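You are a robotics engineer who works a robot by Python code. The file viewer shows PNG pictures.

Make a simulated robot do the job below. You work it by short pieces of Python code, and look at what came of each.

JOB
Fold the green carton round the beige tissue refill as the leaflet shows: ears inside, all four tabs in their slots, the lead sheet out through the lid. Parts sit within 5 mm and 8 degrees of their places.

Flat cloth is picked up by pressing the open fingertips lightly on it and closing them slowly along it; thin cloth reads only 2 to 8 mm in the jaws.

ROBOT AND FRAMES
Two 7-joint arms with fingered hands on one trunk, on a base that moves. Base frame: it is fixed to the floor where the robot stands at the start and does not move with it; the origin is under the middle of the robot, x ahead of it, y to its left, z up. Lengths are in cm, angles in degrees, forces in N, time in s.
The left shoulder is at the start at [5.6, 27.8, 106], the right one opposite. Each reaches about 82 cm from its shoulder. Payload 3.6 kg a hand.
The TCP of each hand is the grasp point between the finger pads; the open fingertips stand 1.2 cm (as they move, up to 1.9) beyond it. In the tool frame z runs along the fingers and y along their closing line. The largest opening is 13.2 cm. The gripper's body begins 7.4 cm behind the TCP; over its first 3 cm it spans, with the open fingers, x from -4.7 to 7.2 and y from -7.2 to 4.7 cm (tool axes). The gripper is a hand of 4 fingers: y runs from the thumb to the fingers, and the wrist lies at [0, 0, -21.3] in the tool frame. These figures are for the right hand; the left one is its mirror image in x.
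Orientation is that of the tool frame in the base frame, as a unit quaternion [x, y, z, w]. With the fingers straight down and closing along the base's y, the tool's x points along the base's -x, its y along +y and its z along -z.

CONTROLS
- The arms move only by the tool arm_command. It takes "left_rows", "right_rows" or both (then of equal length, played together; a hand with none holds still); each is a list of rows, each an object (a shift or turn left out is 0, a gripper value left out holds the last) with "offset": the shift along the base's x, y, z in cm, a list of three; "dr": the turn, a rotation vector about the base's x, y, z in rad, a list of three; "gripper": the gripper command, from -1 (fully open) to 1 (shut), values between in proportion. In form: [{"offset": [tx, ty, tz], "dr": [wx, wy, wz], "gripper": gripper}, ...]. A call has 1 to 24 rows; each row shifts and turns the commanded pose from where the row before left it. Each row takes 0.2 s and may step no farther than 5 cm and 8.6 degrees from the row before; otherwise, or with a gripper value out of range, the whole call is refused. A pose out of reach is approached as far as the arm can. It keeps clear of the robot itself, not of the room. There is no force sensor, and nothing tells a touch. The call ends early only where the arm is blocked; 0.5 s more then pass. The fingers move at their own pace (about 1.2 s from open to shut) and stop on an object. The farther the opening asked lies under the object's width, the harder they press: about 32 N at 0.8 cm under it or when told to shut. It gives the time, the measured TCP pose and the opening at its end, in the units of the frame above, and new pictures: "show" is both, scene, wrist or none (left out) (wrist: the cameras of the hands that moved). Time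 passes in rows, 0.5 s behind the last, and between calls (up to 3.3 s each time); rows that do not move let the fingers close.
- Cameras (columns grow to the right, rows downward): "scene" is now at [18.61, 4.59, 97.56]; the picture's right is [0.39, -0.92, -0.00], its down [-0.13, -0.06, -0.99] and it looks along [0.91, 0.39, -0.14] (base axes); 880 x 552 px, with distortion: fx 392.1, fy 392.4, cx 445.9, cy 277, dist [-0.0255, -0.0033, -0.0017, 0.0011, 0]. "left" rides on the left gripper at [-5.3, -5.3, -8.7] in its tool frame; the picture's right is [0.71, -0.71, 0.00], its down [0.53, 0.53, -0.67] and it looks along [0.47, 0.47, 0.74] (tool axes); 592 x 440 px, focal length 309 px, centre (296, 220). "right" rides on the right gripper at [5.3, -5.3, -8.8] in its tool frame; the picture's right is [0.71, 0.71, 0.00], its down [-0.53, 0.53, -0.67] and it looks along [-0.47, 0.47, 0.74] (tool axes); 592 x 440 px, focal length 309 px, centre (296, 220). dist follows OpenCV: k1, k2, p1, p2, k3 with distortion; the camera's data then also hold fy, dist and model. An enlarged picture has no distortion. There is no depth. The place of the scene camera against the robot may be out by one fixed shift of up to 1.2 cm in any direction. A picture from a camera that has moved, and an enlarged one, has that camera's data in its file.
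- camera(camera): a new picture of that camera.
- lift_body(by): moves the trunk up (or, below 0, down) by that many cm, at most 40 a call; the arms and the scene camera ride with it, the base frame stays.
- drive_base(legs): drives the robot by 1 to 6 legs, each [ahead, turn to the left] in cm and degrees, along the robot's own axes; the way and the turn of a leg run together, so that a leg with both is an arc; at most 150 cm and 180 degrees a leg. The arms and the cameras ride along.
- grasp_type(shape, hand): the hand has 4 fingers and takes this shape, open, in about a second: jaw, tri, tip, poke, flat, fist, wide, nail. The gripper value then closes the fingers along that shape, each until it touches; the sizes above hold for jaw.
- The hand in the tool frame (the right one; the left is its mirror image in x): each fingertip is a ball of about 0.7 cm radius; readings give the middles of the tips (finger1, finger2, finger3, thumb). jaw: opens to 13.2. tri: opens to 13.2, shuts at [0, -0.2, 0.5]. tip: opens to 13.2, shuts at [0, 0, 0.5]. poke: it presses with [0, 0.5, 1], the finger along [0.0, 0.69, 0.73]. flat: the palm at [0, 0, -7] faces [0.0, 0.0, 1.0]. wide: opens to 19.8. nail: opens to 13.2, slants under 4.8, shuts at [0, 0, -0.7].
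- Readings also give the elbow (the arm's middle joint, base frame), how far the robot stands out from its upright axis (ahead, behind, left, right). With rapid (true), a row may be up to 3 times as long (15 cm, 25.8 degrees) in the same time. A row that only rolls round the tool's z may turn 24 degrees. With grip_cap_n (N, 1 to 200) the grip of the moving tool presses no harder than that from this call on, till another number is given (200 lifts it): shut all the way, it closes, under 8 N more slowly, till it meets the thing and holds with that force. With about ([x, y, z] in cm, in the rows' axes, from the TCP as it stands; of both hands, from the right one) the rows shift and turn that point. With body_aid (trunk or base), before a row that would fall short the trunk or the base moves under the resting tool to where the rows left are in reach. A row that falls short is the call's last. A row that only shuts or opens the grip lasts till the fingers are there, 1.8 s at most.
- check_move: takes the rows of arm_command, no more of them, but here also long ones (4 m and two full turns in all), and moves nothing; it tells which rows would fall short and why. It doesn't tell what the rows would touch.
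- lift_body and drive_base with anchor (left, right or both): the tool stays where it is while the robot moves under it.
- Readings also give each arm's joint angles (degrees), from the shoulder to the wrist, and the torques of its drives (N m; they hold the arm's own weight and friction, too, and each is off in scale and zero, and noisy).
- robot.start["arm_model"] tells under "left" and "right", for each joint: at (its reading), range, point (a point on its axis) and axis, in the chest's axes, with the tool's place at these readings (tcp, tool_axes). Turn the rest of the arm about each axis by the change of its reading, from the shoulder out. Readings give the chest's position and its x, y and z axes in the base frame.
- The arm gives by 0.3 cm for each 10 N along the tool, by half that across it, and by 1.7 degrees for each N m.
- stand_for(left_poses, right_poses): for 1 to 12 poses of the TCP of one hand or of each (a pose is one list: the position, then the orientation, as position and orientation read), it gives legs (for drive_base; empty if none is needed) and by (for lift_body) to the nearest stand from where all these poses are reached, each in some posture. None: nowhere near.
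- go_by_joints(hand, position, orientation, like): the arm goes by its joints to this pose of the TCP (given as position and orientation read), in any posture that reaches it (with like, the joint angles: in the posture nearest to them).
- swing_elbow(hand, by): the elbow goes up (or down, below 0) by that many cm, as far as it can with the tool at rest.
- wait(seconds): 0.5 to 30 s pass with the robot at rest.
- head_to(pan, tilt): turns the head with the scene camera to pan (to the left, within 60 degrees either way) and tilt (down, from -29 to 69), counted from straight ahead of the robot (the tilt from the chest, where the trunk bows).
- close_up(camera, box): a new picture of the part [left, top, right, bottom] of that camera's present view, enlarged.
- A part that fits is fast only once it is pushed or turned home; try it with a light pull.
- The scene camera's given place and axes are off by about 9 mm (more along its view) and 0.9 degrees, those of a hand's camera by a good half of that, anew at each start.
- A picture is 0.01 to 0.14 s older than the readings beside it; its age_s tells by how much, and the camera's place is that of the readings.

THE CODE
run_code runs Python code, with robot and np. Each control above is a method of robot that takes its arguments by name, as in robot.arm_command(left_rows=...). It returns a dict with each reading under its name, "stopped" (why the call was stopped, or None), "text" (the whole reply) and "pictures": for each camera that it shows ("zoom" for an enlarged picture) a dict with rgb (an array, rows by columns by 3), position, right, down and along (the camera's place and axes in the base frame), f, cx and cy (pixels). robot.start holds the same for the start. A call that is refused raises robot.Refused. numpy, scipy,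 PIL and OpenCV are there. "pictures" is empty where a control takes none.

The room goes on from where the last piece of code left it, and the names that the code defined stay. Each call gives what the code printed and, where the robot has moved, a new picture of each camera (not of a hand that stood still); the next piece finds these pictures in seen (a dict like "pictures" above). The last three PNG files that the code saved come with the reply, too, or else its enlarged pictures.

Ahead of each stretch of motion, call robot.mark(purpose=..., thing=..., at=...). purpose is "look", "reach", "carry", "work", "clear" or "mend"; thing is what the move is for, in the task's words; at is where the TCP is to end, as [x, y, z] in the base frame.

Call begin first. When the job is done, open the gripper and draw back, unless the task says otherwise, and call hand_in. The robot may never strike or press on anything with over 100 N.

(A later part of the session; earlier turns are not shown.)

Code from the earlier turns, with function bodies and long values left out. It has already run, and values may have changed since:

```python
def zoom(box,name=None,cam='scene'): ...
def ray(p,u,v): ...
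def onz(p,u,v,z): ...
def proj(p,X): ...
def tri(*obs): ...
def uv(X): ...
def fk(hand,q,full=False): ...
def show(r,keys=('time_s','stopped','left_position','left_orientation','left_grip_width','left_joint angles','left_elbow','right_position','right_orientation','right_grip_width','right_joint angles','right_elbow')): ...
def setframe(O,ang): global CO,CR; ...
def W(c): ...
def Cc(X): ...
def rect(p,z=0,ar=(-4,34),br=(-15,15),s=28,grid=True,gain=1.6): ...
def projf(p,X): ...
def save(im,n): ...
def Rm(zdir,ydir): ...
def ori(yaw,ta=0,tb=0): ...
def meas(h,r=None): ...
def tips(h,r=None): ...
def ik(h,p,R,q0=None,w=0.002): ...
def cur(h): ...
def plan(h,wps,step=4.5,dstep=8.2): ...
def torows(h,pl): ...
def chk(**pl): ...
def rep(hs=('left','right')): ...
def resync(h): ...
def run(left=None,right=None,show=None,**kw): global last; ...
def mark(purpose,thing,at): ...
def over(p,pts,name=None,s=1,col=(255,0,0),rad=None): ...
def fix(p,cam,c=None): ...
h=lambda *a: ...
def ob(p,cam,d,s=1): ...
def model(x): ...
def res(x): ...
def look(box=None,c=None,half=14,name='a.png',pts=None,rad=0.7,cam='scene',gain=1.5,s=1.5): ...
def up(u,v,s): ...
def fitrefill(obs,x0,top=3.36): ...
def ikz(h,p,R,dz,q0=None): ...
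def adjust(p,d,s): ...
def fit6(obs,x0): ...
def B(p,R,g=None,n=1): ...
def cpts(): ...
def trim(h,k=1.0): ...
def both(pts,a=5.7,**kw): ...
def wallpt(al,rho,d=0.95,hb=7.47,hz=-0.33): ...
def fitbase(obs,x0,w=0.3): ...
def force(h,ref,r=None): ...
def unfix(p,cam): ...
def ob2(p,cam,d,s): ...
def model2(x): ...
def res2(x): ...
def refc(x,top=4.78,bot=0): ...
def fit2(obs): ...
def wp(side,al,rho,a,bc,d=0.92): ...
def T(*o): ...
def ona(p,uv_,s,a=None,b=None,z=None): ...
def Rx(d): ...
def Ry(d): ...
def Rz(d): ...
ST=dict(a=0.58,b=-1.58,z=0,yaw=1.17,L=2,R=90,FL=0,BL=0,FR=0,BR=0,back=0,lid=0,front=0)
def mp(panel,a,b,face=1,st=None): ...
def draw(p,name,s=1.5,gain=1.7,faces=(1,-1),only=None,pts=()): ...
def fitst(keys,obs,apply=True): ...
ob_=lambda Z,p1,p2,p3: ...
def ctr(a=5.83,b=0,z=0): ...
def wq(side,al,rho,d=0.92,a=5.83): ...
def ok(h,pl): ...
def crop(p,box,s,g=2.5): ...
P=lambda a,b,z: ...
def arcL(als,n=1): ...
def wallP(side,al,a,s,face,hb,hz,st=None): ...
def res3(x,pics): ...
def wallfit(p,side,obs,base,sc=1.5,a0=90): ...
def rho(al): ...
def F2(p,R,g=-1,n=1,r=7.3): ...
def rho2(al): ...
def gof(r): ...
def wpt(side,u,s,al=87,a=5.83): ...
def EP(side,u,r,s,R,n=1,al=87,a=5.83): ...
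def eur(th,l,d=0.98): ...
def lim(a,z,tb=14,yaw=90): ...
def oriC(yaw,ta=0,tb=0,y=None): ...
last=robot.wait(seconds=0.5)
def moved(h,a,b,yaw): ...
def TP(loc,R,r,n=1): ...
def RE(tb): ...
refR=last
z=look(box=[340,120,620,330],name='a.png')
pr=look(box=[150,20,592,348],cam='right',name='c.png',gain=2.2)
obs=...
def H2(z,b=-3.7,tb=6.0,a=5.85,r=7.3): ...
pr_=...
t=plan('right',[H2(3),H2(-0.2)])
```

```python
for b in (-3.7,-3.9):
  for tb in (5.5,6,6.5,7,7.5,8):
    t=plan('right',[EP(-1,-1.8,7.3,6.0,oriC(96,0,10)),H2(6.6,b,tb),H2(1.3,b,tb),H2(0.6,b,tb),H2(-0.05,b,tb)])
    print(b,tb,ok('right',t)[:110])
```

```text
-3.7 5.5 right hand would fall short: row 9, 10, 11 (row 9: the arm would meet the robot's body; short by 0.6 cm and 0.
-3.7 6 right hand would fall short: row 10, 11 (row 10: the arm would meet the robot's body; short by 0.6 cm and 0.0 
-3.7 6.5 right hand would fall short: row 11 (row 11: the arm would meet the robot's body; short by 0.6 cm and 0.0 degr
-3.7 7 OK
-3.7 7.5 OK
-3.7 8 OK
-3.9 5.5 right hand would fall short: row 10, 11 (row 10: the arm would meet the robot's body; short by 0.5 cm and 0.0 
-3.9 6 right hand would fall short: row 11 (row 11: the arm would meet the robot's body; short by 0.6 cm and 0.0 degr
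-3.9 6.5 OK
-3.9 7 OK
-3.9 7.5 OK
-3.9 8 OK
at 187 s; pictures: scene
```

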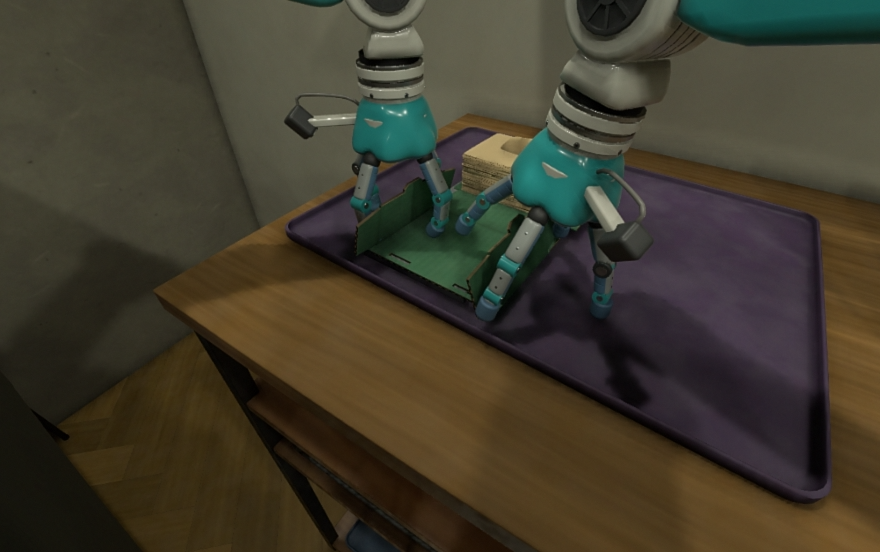

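```python
pr_=plan('right',[EP(-1,-0.8,7.3,1.2,RE(11)),EP(-1,-1.6,7.3,2.2,RE(11)),EP(-1,-1.8,7.3,6.0,oriC(96,0,10)),(H2(7.2,tb=7)[0]+[0,-0.6,0],oriC(118,0,8)),H2(6.6,tb=7),H2(3.5,tb=7),H2(1.3,tb=7)])
mark('reach','base of the green carton',H2(0,tb=7)[0])
run(right=pr_); refR=last
run(right=plan('right',[H2(0.6,tb=7),H2(0.0,tb=7)]))
print(force('right',refR),last['right_fingertips']); print(tips('right'))
z=look(box=[300,100,620,330],name='a.png')
```

```text
right tcp [  5.61 -11.25   1.37] err [ 0.14 -0.01  0.2 ] rot [-0.21 -0.15  0.19] w 13.18 
   q [77.7, -5.9, -79.3, 45.2, 79.7, -70.4, -63.8] elbow [ -5.92 -39.61  29.89] tq [12.82, 1.32, 3.67, 0.09, 0.0, 0.09, -0.05]
right tcp [  5.62 -11.29   0.2 ] err [ 0.15 -0.05  0.33] rot [ 0.02 -0.27  0.18] w 13.18 
   q [76.6, -6.9, -79.6, 43.3, 79.2, -69.2, -64.8] elbow [ -6.47 -39.14  29.18] tq [12.17, 1.63, 2.81, 0.35, 0.01, 0.03, -0.05]
[0.21 0.01 2.05] [[7.29, 0.02, 0.45], [0.04, 7.29, 0.5], [-7.23, 0.07, 0.51], [0.09, -7.3, 0.67]]
[[  0.44 -16.33  -0.9 ]
 [  0.45  -6.13   0.31]
 [ 10.69  -6.12   0.35]
 [ 10.71 -16.41  -1.08]]
at 190 s; pictures: scene, right, a.png
```

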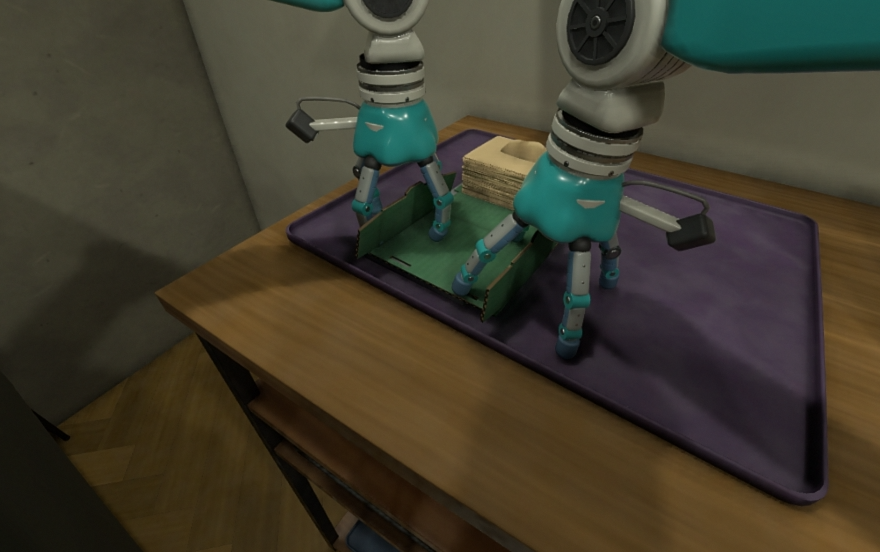

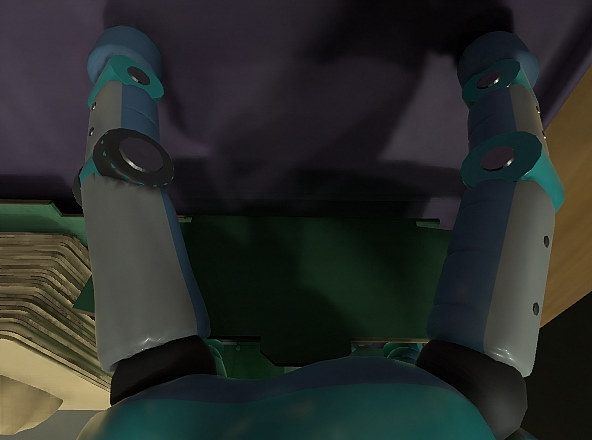

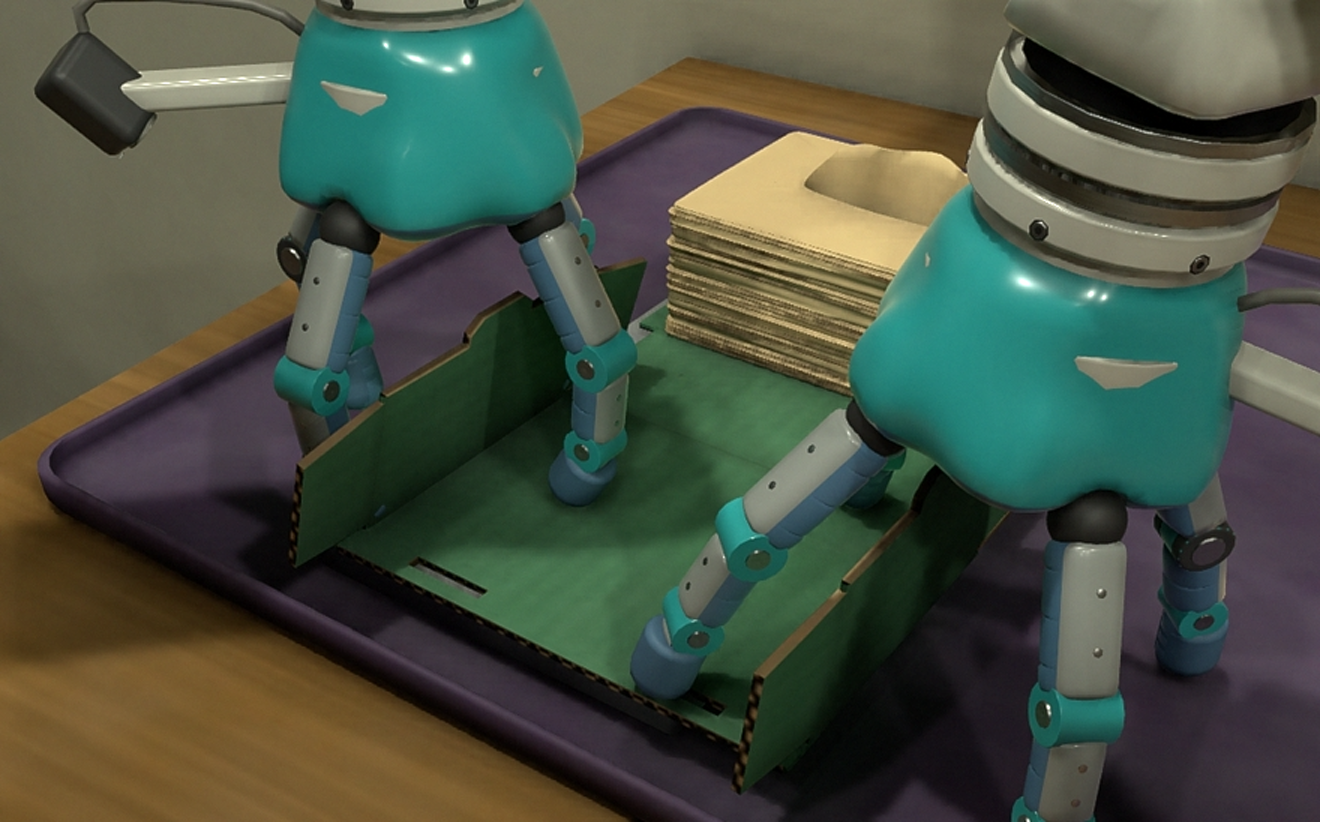

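```python
for tb in (7,7.2,7.4,7.7):
    t=plan('right',[H2(-0.5,tb=tb)]); o=ok('right',t); print(tb,o[:100])
    if o=='OK': break
run(right=t)
print(force('right',refR),last['right_fingertips'],last['chest position']); print(tips('right')); rep(['left'])
pr=look(box=[0,0,592,440],cam='right',name='c.png',gain=2.2)
```

```text
7 right hand would fall short: row 1 (row 1: the arm would meet the robot's body; short by 0.5 cm and 
7.2 right hand would fall short: row 1 (row 1: the arm would meet the robot's body; short by 0.4 cm and 
7.4 right hand would fall short: row 1 (row 1: the arm would meet the robot's body; short by 0.3 cm and 
7.7 OK
right tcp [  5.63 -11.1    0.2 ] err [0.16 0.14 0.9 ] rot [ 0.   -0.05  0.31] w 13.18 
   q [76.2, -6.7, -79.3, 43.3, 79.1, -68.7, -65.3] elbow [ -6.4  -39.37  29.18] tq [8.85, 0.91, 1.42, 0.3, 0.06, -0.01, -0.05]
[ 0.6  -1.02  9.75] [[7.29, 0.02, 0.45], [-0.04, 7.42, 0.48], [-7.23, 0.07, 0.51], [-0.04, -7.24, 0.44]] [42.2, 30.8, 125.83]
[[  0.46 -16.13  -0.94]
 [  0.41  -5.8    0.43]
 [ 10.69  -5.91   0.39]
 [ 10.78 -16.08  -0.91]]
left tcp [5.8 5.7 1.1] err [-0.02  0.17  0.4 ] rot [-0.45 -0.58  0.21] w 7.19 
   q [56.6, 53.9, -70.1, 91.2, -105.2, 75.3, 132.8] elbow [-16.28  22.94  30.13] tq [9.67, 2.38, 3.27, 2.04, 0.74, -0.28, 0.08]
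at 191 s; pictures: scene, c.png
```

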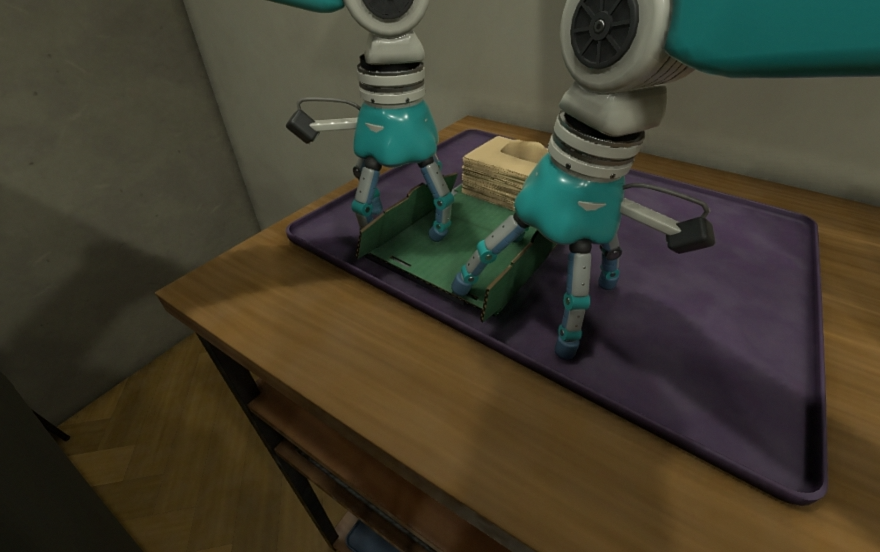

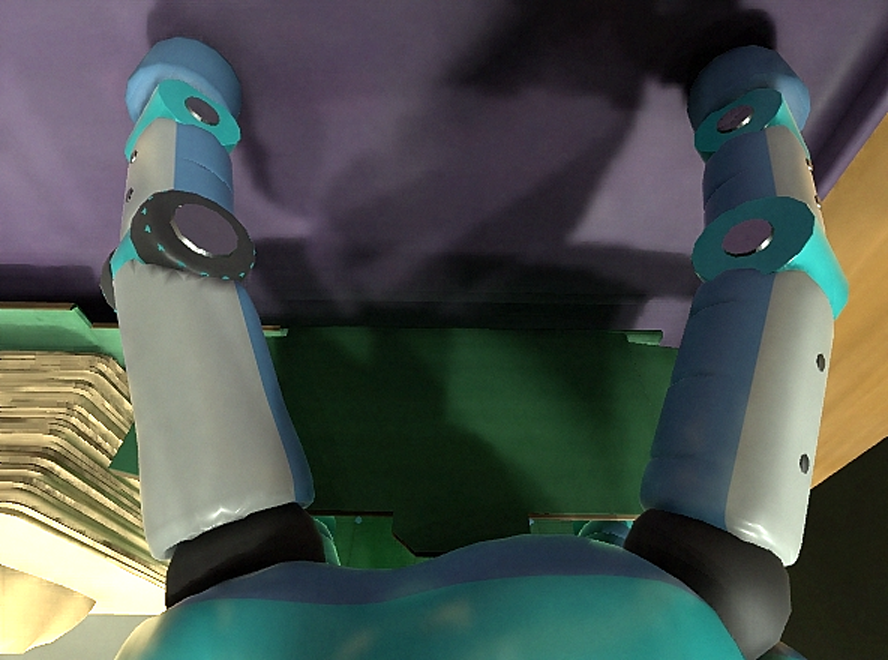

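```python
t=plan('right',[H2(-0.45,b=-4.0,tb=7.0,r=7.3)]); print(ok('right',t))
RLe=oriC(270,0,0)
def FL_(a,u,z=1.05,r=6.2,R=None,n=1,side=1):
    R=RLe if R is None else R
    return (ctr(a,side*(7.6-u),z)-R@np.array([0,r,0.5]),R,gof(r),n)
pl_=plan('left',[TP((5.83,8.9,1.2),RLe,4.6),TP((4.8,9.4,1.3),RLe,5.6),FL_(1.5,4.3,1.3),FL_(-2.2,4.0,1.3),FL_(-3.5,2.0,1.3),FL_(-3.5,-0.6,1.2),FL_(-2.8,-1.6,1.1),FL_(-1.25,-1.5)])
print(ok('left',pl_),len(pl_))
if ok('right',t)=='OK':
    mark('reach','front left ear',pl_[-1][0])
    run(left=pl_,right=t)
    print(force('right',refR),last['left_fingertips']); print(tips('left'),tips('right'))
    z=look(box=[300,100,620,330],name='a.png'); ST['L']=86; draw(z,'b.png',faces=(1,),pts=tips('left'))
```

```text
OK
OK 8
left tcp [-1.74 13.05  1.59] err [-0.24  0.07  0.04] rot [-0.11 -0.03  0.15] w 10.78 
   q [49.6, 71.1, -69.8, 106.2, -104.1, 70.3, 131.3] elbow [-23.67  28.53  33.51] tq [10.78, 7.97, 6.08, 0.65, 0.16, 0.16, 0.13]
right tcp [  5.61 -11.19   0.13] err [0.14 0.36 0.71] rot [0.48 0.06 0.31] w 13.18 
   q [77.3, -6.2, -81.3, 44.1, 81.3, -68.1, -64.7] elbow [ -5.91 -39.6   29.11] tq [8.61, 2.95, 0.67, -0.21, -0.31, -0.79, 0.02]
[0.22 3.19 8.89] [[-6.2, -0.01, 0.42], [0.01, 6.14, 0.42], [6.1, 0.08, 0.51], [0.07, -6.12, 0.51]]
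[[-7.94 13.07  1.17]
 [-1.75  6.91  1.18]
 [ 4.36 12.95  1.08]
 [-1.66 19.17  1.07]] [[  0.4  -16.12  -1.1 ]
 [  0.41  -5.96   0.28]
 [ 10.67  -6.     0.29]
 [ 10.76 -16.17  -0.97]]
at 193 s; pictures: scene, left, a.png, b.png
```

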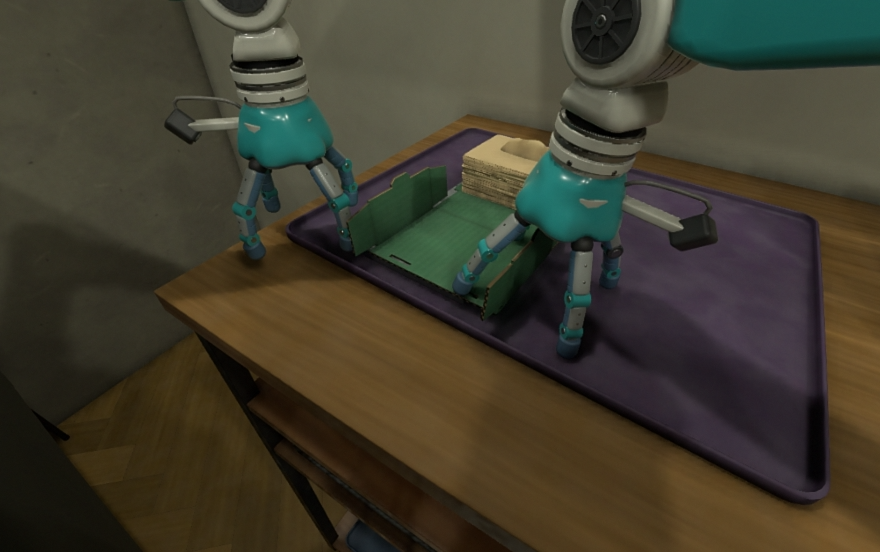

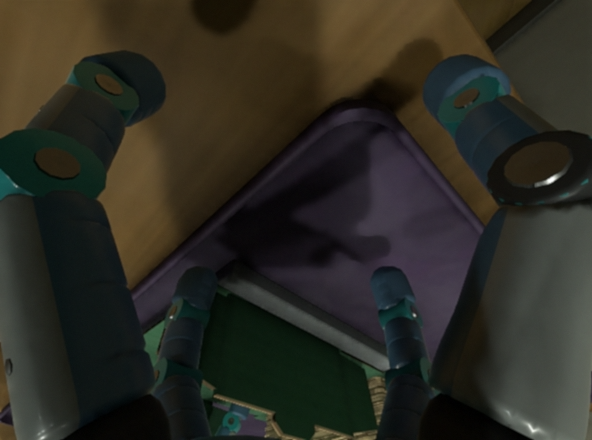

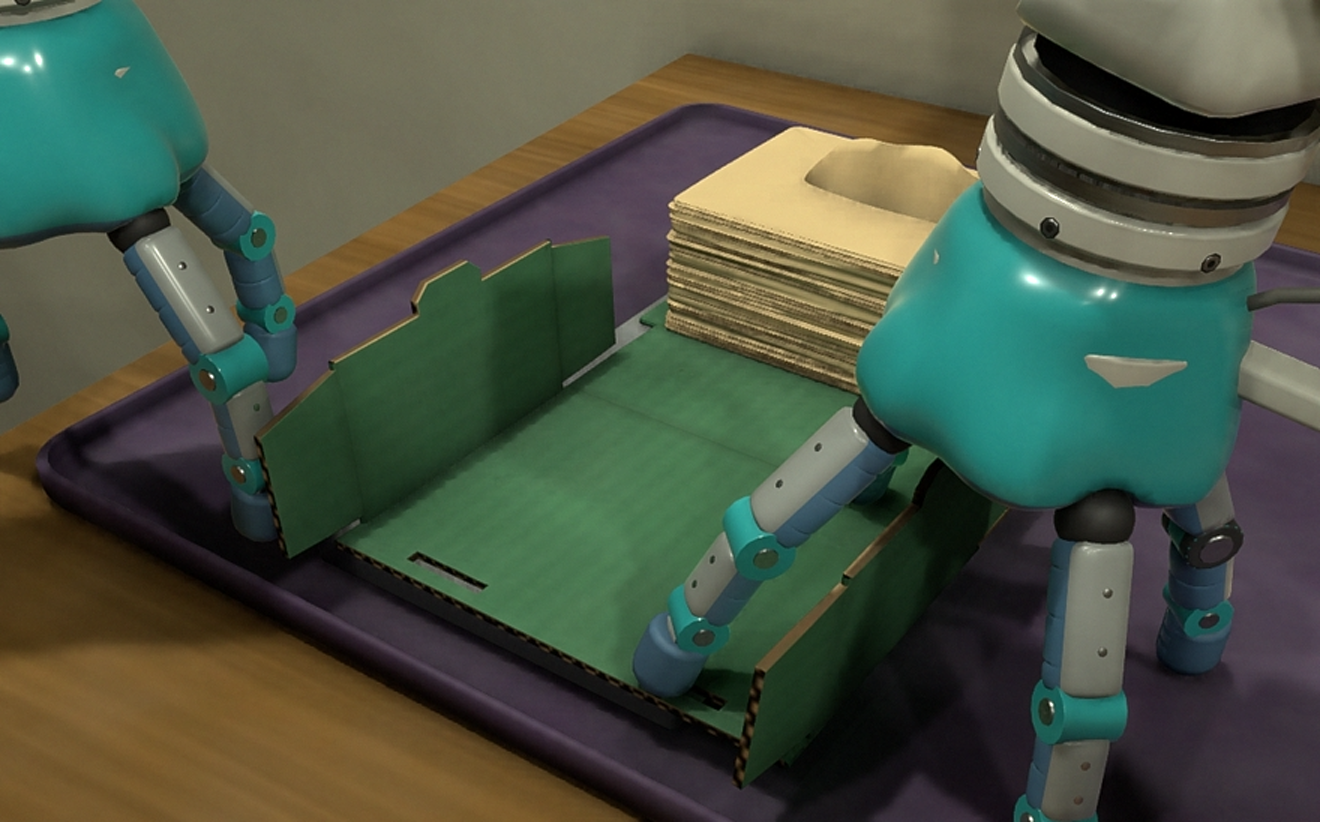

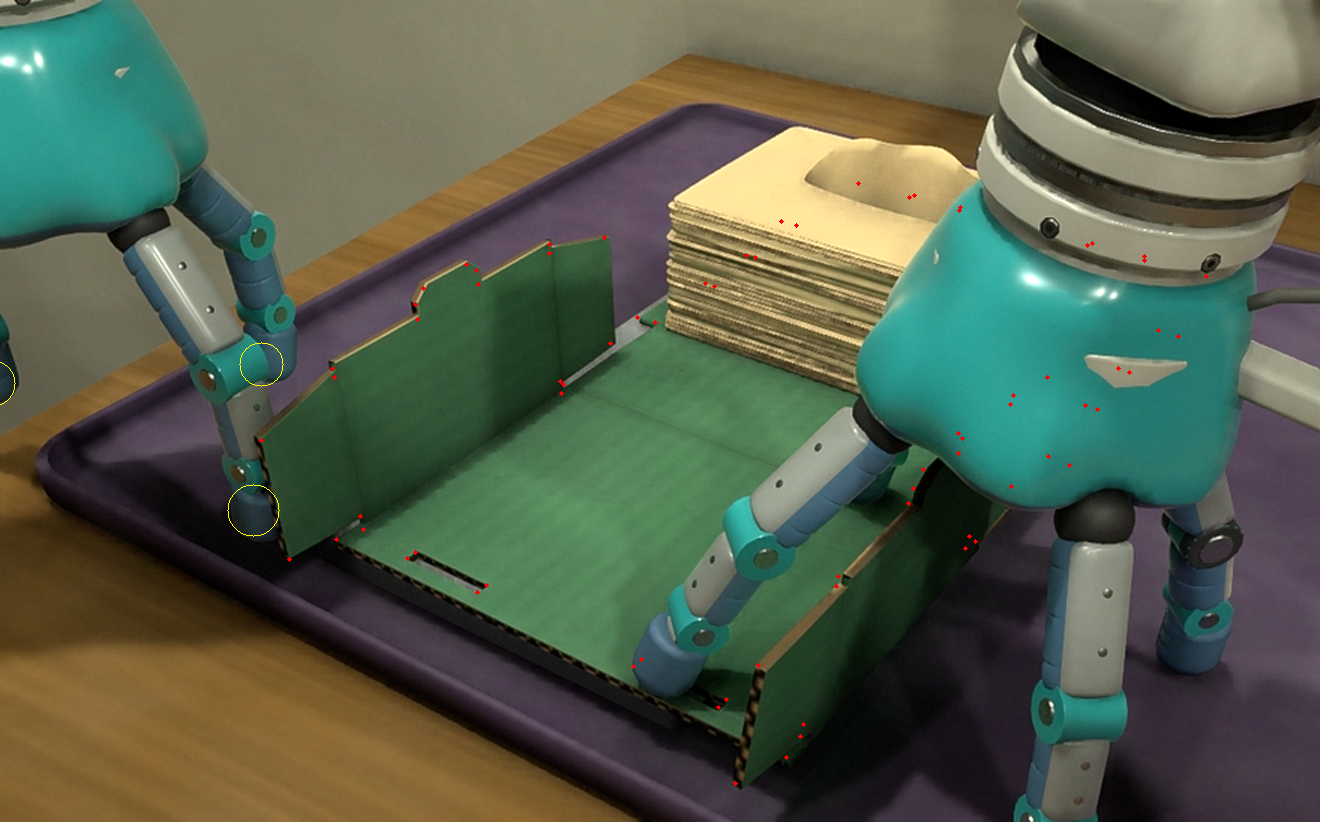

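```python
def earp(front,th,l=2.1,d=0.84,lean=0.22):
    t=np.radians(th); ro=l*np.cos(t)+d*np.sin(t); u=l*np.sin(t)-d*np.cos(t)+lean*np.cos(t)-0.08
    return (0.96-ro if front else 10.69+ro),u
da=0.15
pl_=plan('left',[FL_(earp(1,th)[0]+da,earp(1,th)[1],1.0) for th in (0,10,20,30,42,54,66,78,90,100)])
mark('work','front left ear',pl_[-1][0]); refL=last
run(left=pl_)
print(force('left',refL),last['left_fingertips']); print(tips('left')[1])
z=look(box=[300,100,620,330],name='a.png'); ST['FL']=100; draw(z,'b.png',faces=(1,),pts=tips('left'))
```

```text
left tcp [-0.35  9.92  1.6 ] err [-0.72  0.55  0.1 ] rot [ 0.    0.47 -0.57] w 10.7 
   q [51.8, 65.6, -69.9, 104.5, -105.0, 73.4, 133.9] elbow [-21.51  27.16  31.91] tq [14.33, 1.58, 8.5, 1.87, 0.32, -3.16, 0.66]
[-10.55  11.39   5.72] [[-6.2, -0.01, 0.42], [0.04, 5.29, 0.55], [6.1, 0.08, 0.51], [0.07, -6.12, 0.51]]
[-0.39  4.63  1.05]
at 196 s; pictures: scene, left, a.png, b.png
```

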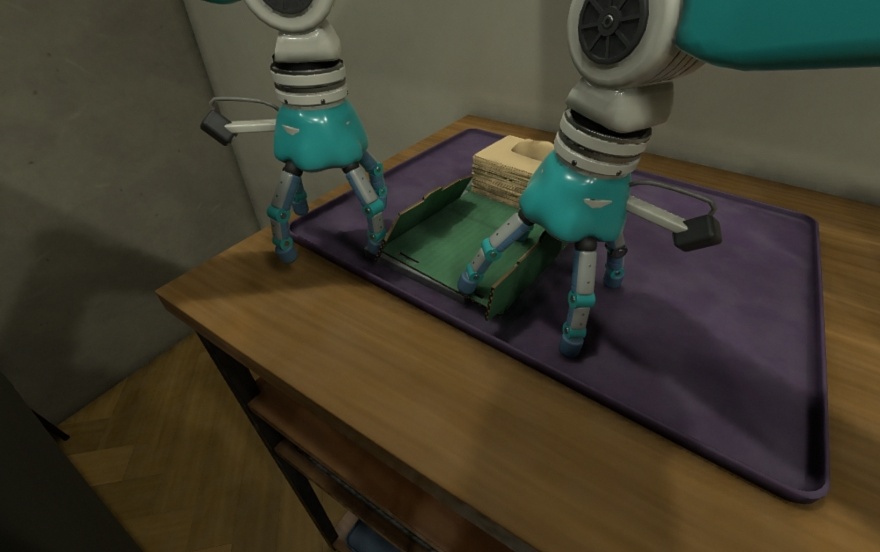

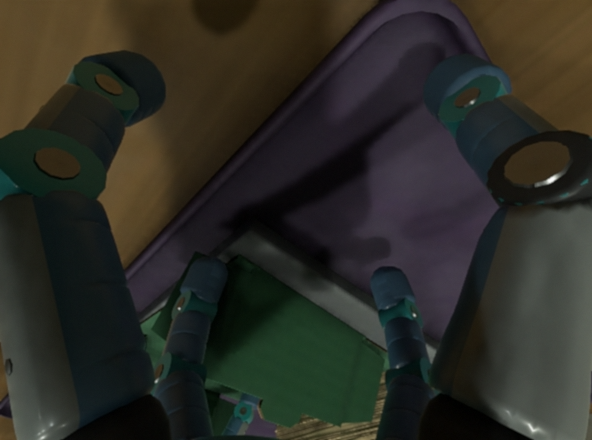

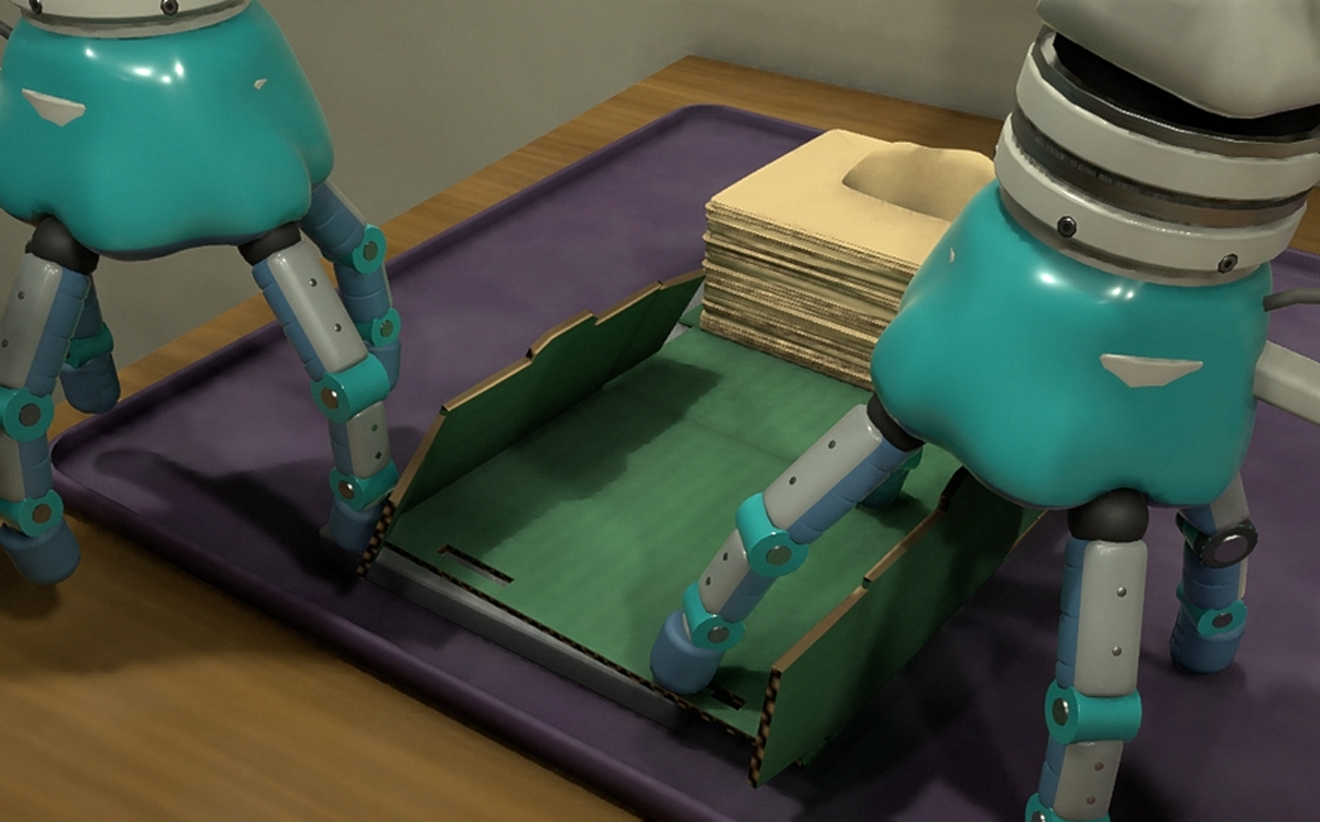

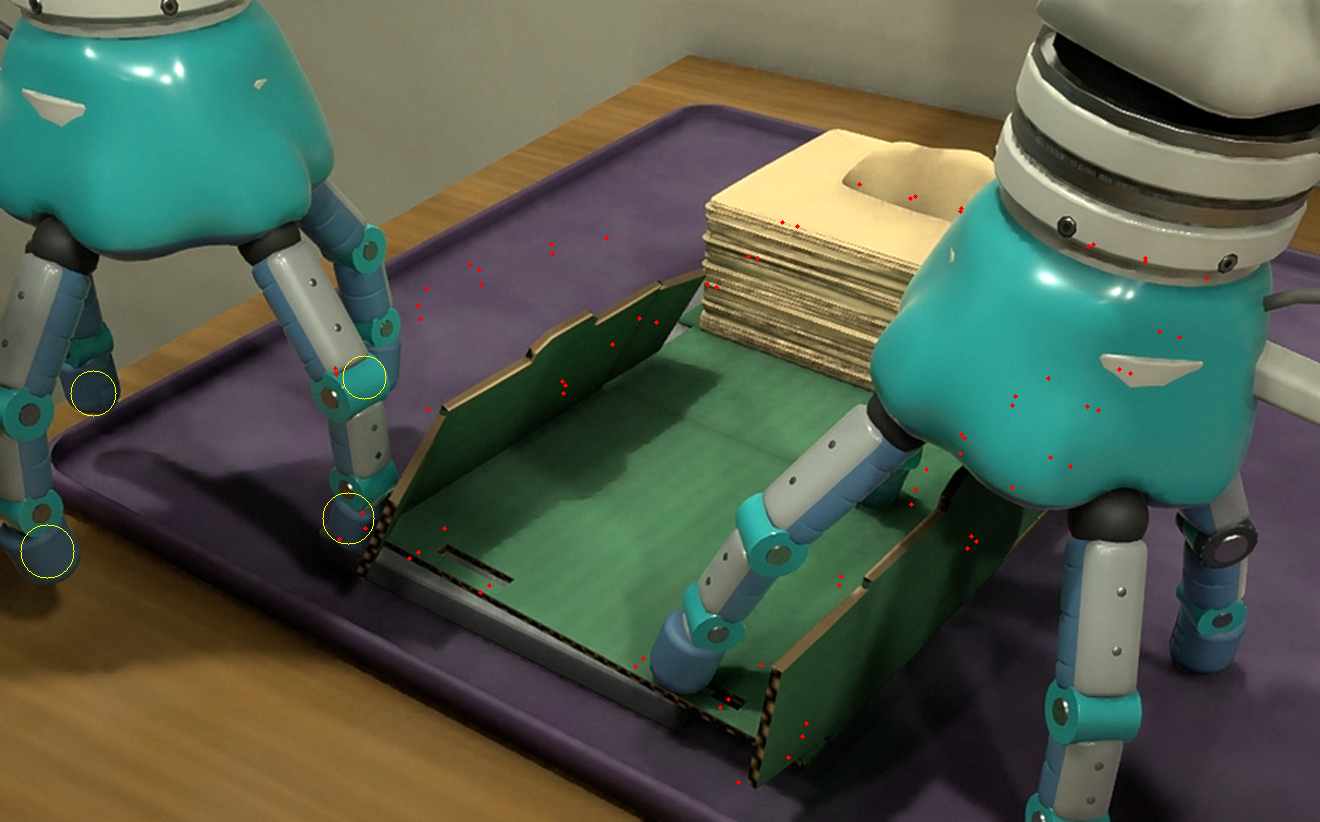

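```python
obs=[(z,('base',0.9,5.3,1),(447,544),1.5),(z,('base',0.9,2.65,1),(515,578),1.5),(z,('base',0.9,-5.3,1),(748,699),1.5),(z,('FR',-1.9,-12.06,1),(771,668),1.5),(z,('FR',-1.9,-8.19,1),(749,783),1.5),(z,('L',0.96,12.95,1),(447,412),1.5),(z,('L',10.69,12.95,1),(661,286),1.5),(z,('FL',-1.9,12.06,1),(395,504),1.5),(z,('FL',-1.9,8.19,1),(366,578),1.5),(z,('L',4.45,12.95,1),(532,359),1.5)]
ST.update(L=125,FL=25)
fitst(['a','b','yaw','L','FL'],obs)
loadL=last
pl_=plan('left',[FL_(a,u,1.0) for a,u in [(-0.2,1.6),(-0.8,1.0),(-1.15,0.3),(-1.2,-0.5),(-1.2,-1.3)]])
mark('mend','front left ear',pl_[-1][0])
run(left=pl_)
print(force('left',refL),last['left_fingertips']); print(tips('left')[1])
z=look(box=[300,100,620,330],name='a.png')
```

```text
res [ 0.2 -0.5 -0.1  0.5 -1.4  0.7  1.4 -0.8 -0.1  0.4 -1.1 -0.3  1.1 -0.4
  1.7 -1.5 -1.  -0.2 -1.   2.1]
{'a': 0.18, 'b': -2.68, 'yaw': -3.5, 'L': 117.51, 'FL': 23.85}
left tcp [-0.63 12.65  1.41] err [-0.19  0.18 -0.09] rot [-0.14  0.08  0.26] w 11.07 
   q [50.0, 69.1, -69.1, 103.8, -104.1, 71.3, 130.7] elbow [-23.06  28.1   32.56] tq [10.76, 7.38, 5.37, 0.66, -0.04, 0.14, 0.15]
[-0.6  -0.39  1.96] [[-6.2, -0.01, 0.42], [0.02, 6.19, 0.53], [6.1, 0.08, 0.51], [0.07, -6.12, 0.51]]
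[-0.62  6.46  0.9 ]
at 198 s; pictures: scene, left, a.png
```

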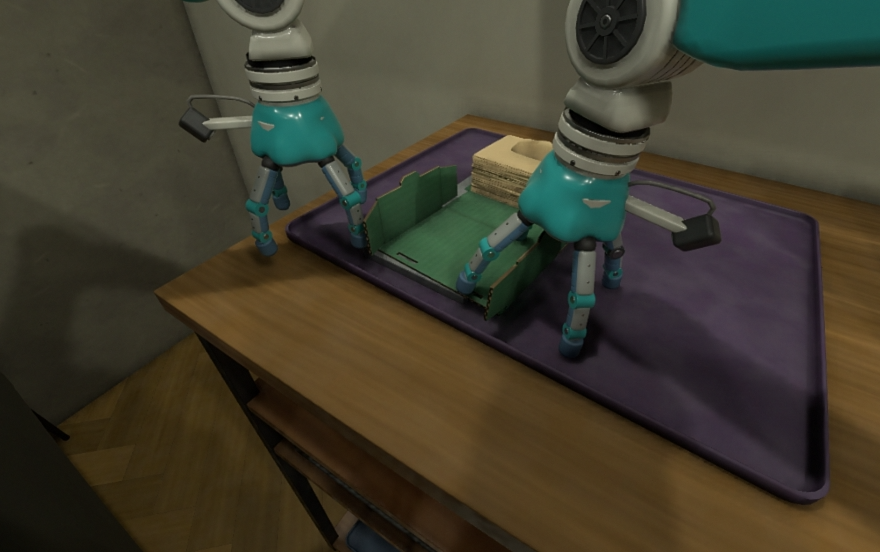

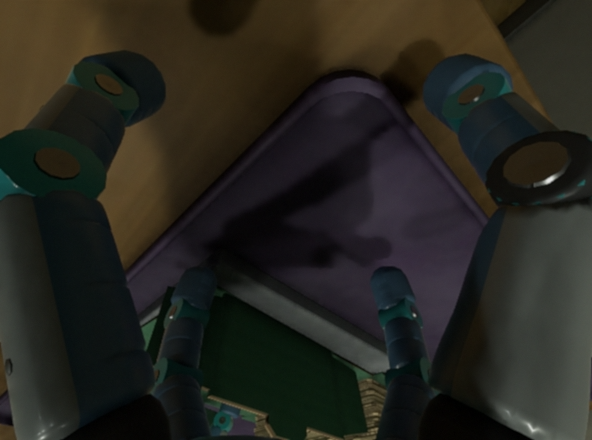

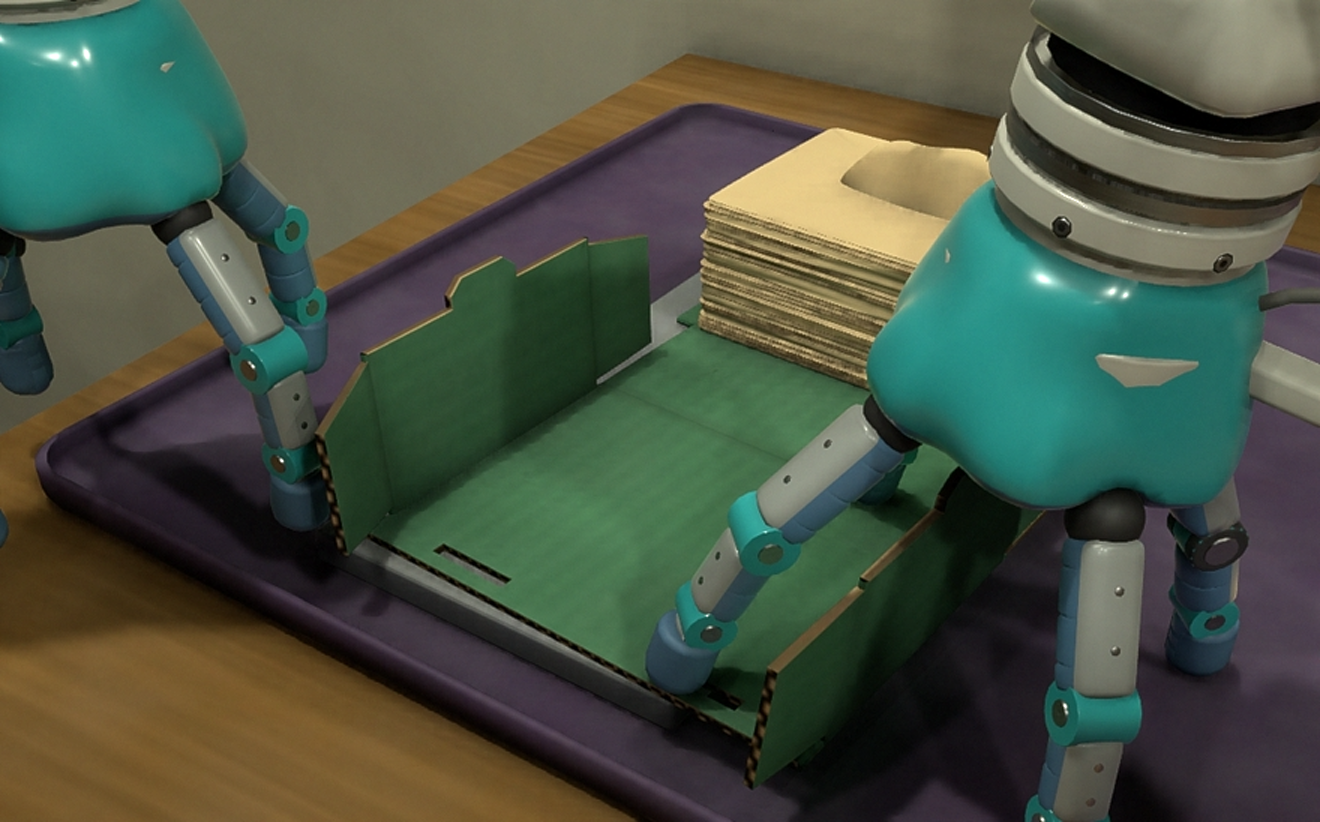

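```python
obs=[(z,('base',0.9,5.3,1),(442,544),1.5),(z,('base',0.9,2.65,1),(511,578),1.5),(z,('base',0.9,-5.3,1),(743,699),1.5),(z,('FR',-1.9,-12.06,1),(767,669),1.5),(z,('FR',-1.9,-8.19,1),(745,784),1.5),(z,('L',0.96,12.95,1),(367,355),1.5),(z,('L',10.69,12.95,1),(588,238),1.5),(z,('FL',-1.9,12.06,1),(324,436),1.5),(z,('FL',-1.9,8.19,1),(347,555),1.5),(z,('L',4.45,12.95,1),(452,308),1.5),(z,('BL',13.6,12.06,1),(649,236),1.5),(z,('BL',13.6,8.19,1),(652,341),1.5),(z,('lid',16.46,8.32,1),(677,319),1.5)]
ST.update(L=86,FL=15)
fitst(['a','b','yaw','L','FL','BL'],obs)
print(np.array(loadL['left_joint torques'])-last['left_joint torques'], force('left',last,loadL))
```

```text
res [ 0.7 -0.5 -0.3  0.4 -0.8  0.6  0.8 -1.6 -0.3 -0.3 -1.2  1.1  0.4  1.
 -0.1 -1.   0.3 -0.5  0.4  1.8 -0.5  0.7 -0.2  1.3  0.8 -1.3]
{'a': 0.19, 'b': -2.66, 'yaw': -3.43, 'L': 86.09, 'FL': 20.57, 'BL': 2.57}
[ 3.57 -5.8   3.13  1.21  0.36 -3.3   0.51] [-9.94 11.73  3.81]
at 198 s; pictures: none, as the robot has not moved
```

```python
z0=look(box=[335,170,455,275],name='b.png')
last=robot.wait(seconds=6)
z1=look(box=[335,170,455,275],name='a.png')
```

```text
at 204 s; pictures: scene, b.png, a.png
```

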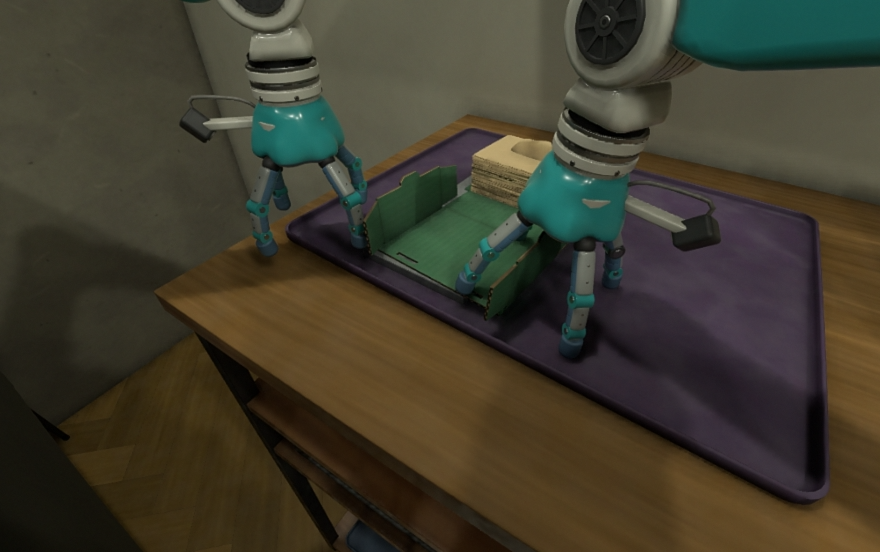

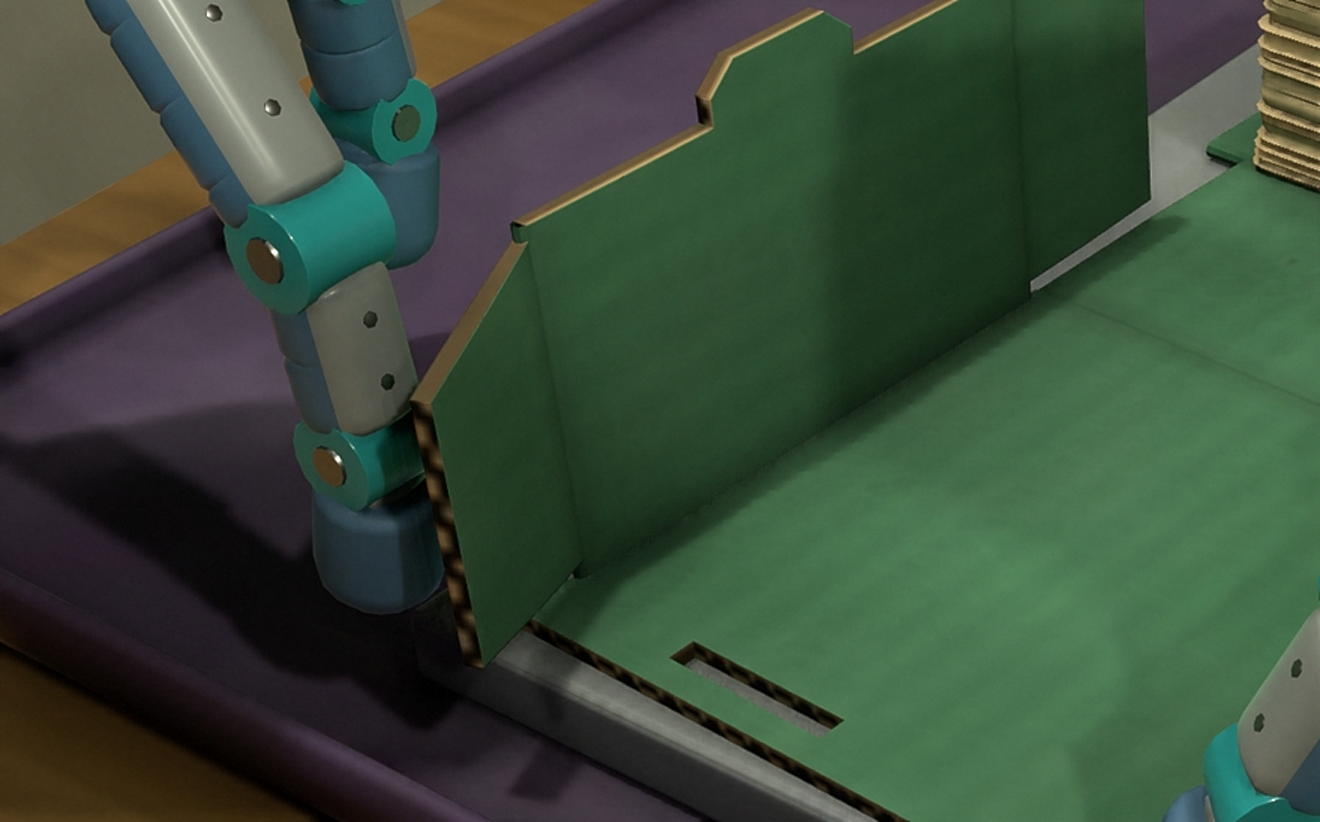

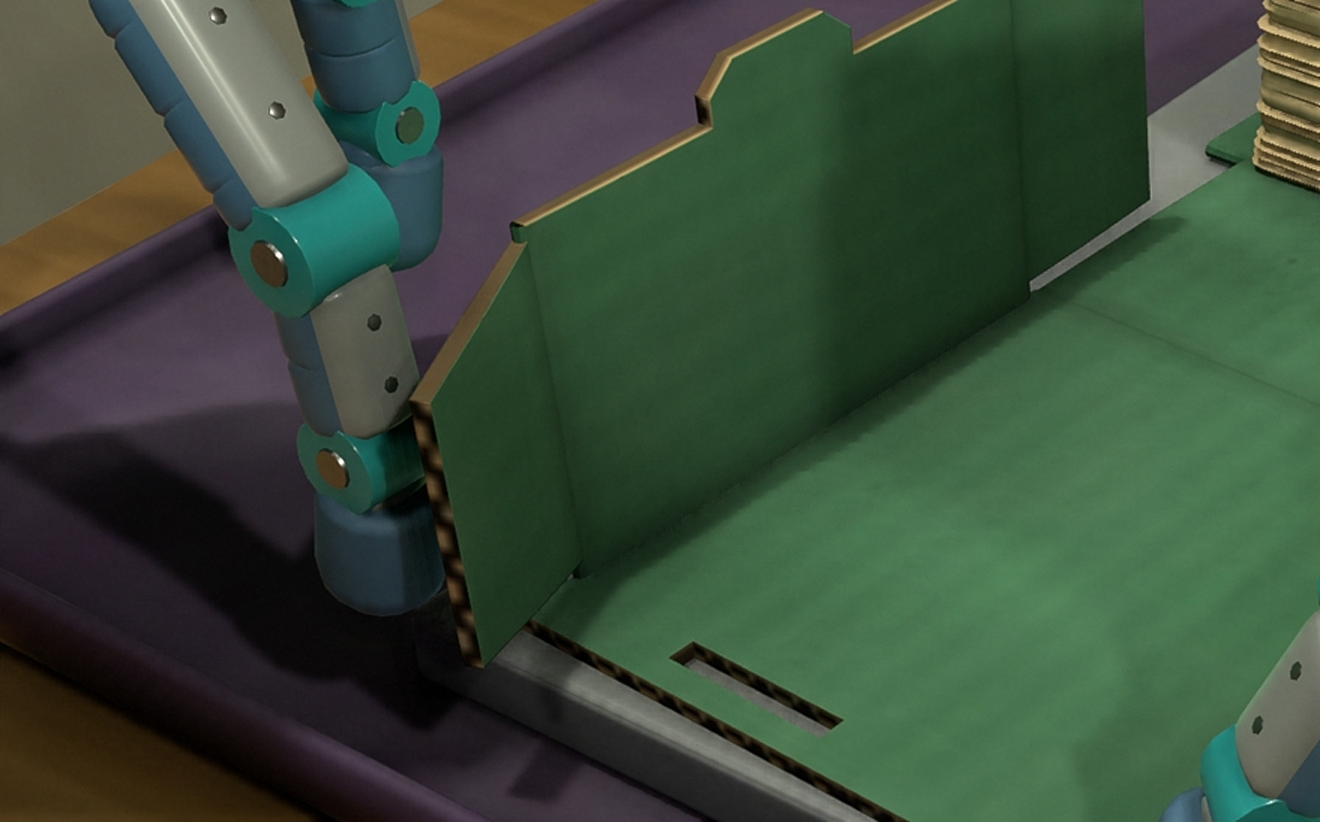

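```python
pR,RR0=cur('right')
pr_=plan('right',[(pR+[0,0,2.0],None),(pR+[0,0,6.5],None),((4.5,-15,8.2),ori(118,0,6)),((2.0,-23.5,6.5),ori(87,0,3))])
pL,RL0=cur('left')
pl_=plan('left',[(pL+[0,0.6,4.0],None,-1),((2.5,11.5,10.5),ori(245,0,0),-1),((13.0,3.0,13.0),ori(177,2,0),-1)])
print(ok('right',pr_),ok('left',pl_),len(pr_),len(pl_))
mark('reach','beige tissue refill',pl_[-1][0])
run(left=pl_,right=pr_)
last=robot.grasp_type(shape='tip',hand='left'); print(last['left_fingertips'])
z=look(box=[340,100,640,330],name='a.png'); draw(z,'b.png',faces=(1,))
```

```text
OK OK 9 14
left tcp [13.02  2.91 12.93] err [ 0.02 -0.09 -0.07] rot [ 0.18 -0.03  0.26] w 13.17 
   q [73.2, 49.8, -69.3, 81.3, -95.4, 84.9, 37.3] elbow [-11.9   19.    36.41] tq [14.74, 6.27, 6.38, 0.46, 0.0, -0.03, 0.15]
right tcp [  2.16 -23.55   6.82] err [ 0.16 -0.05  0.32] rot [-0.19  0.01  0.35] w 13.17 
   q [77.8, 21.5, -80.0, 90.5, 79.2, -79.0, 2.4] elbow [ -1.1  -53.09  32.95] tq [13.69, 3.31, 5.43, 0.0, 0.11, -0.03, -0.06]
[[-9.5, 0.06, -0.82], [0.0, 7.28, 0.52], [9.58, -0.03, -0.82], [-0.08, -7.25, 0.57]]
at 209 s; pictures: scene, right, left, a.png, b.png
```

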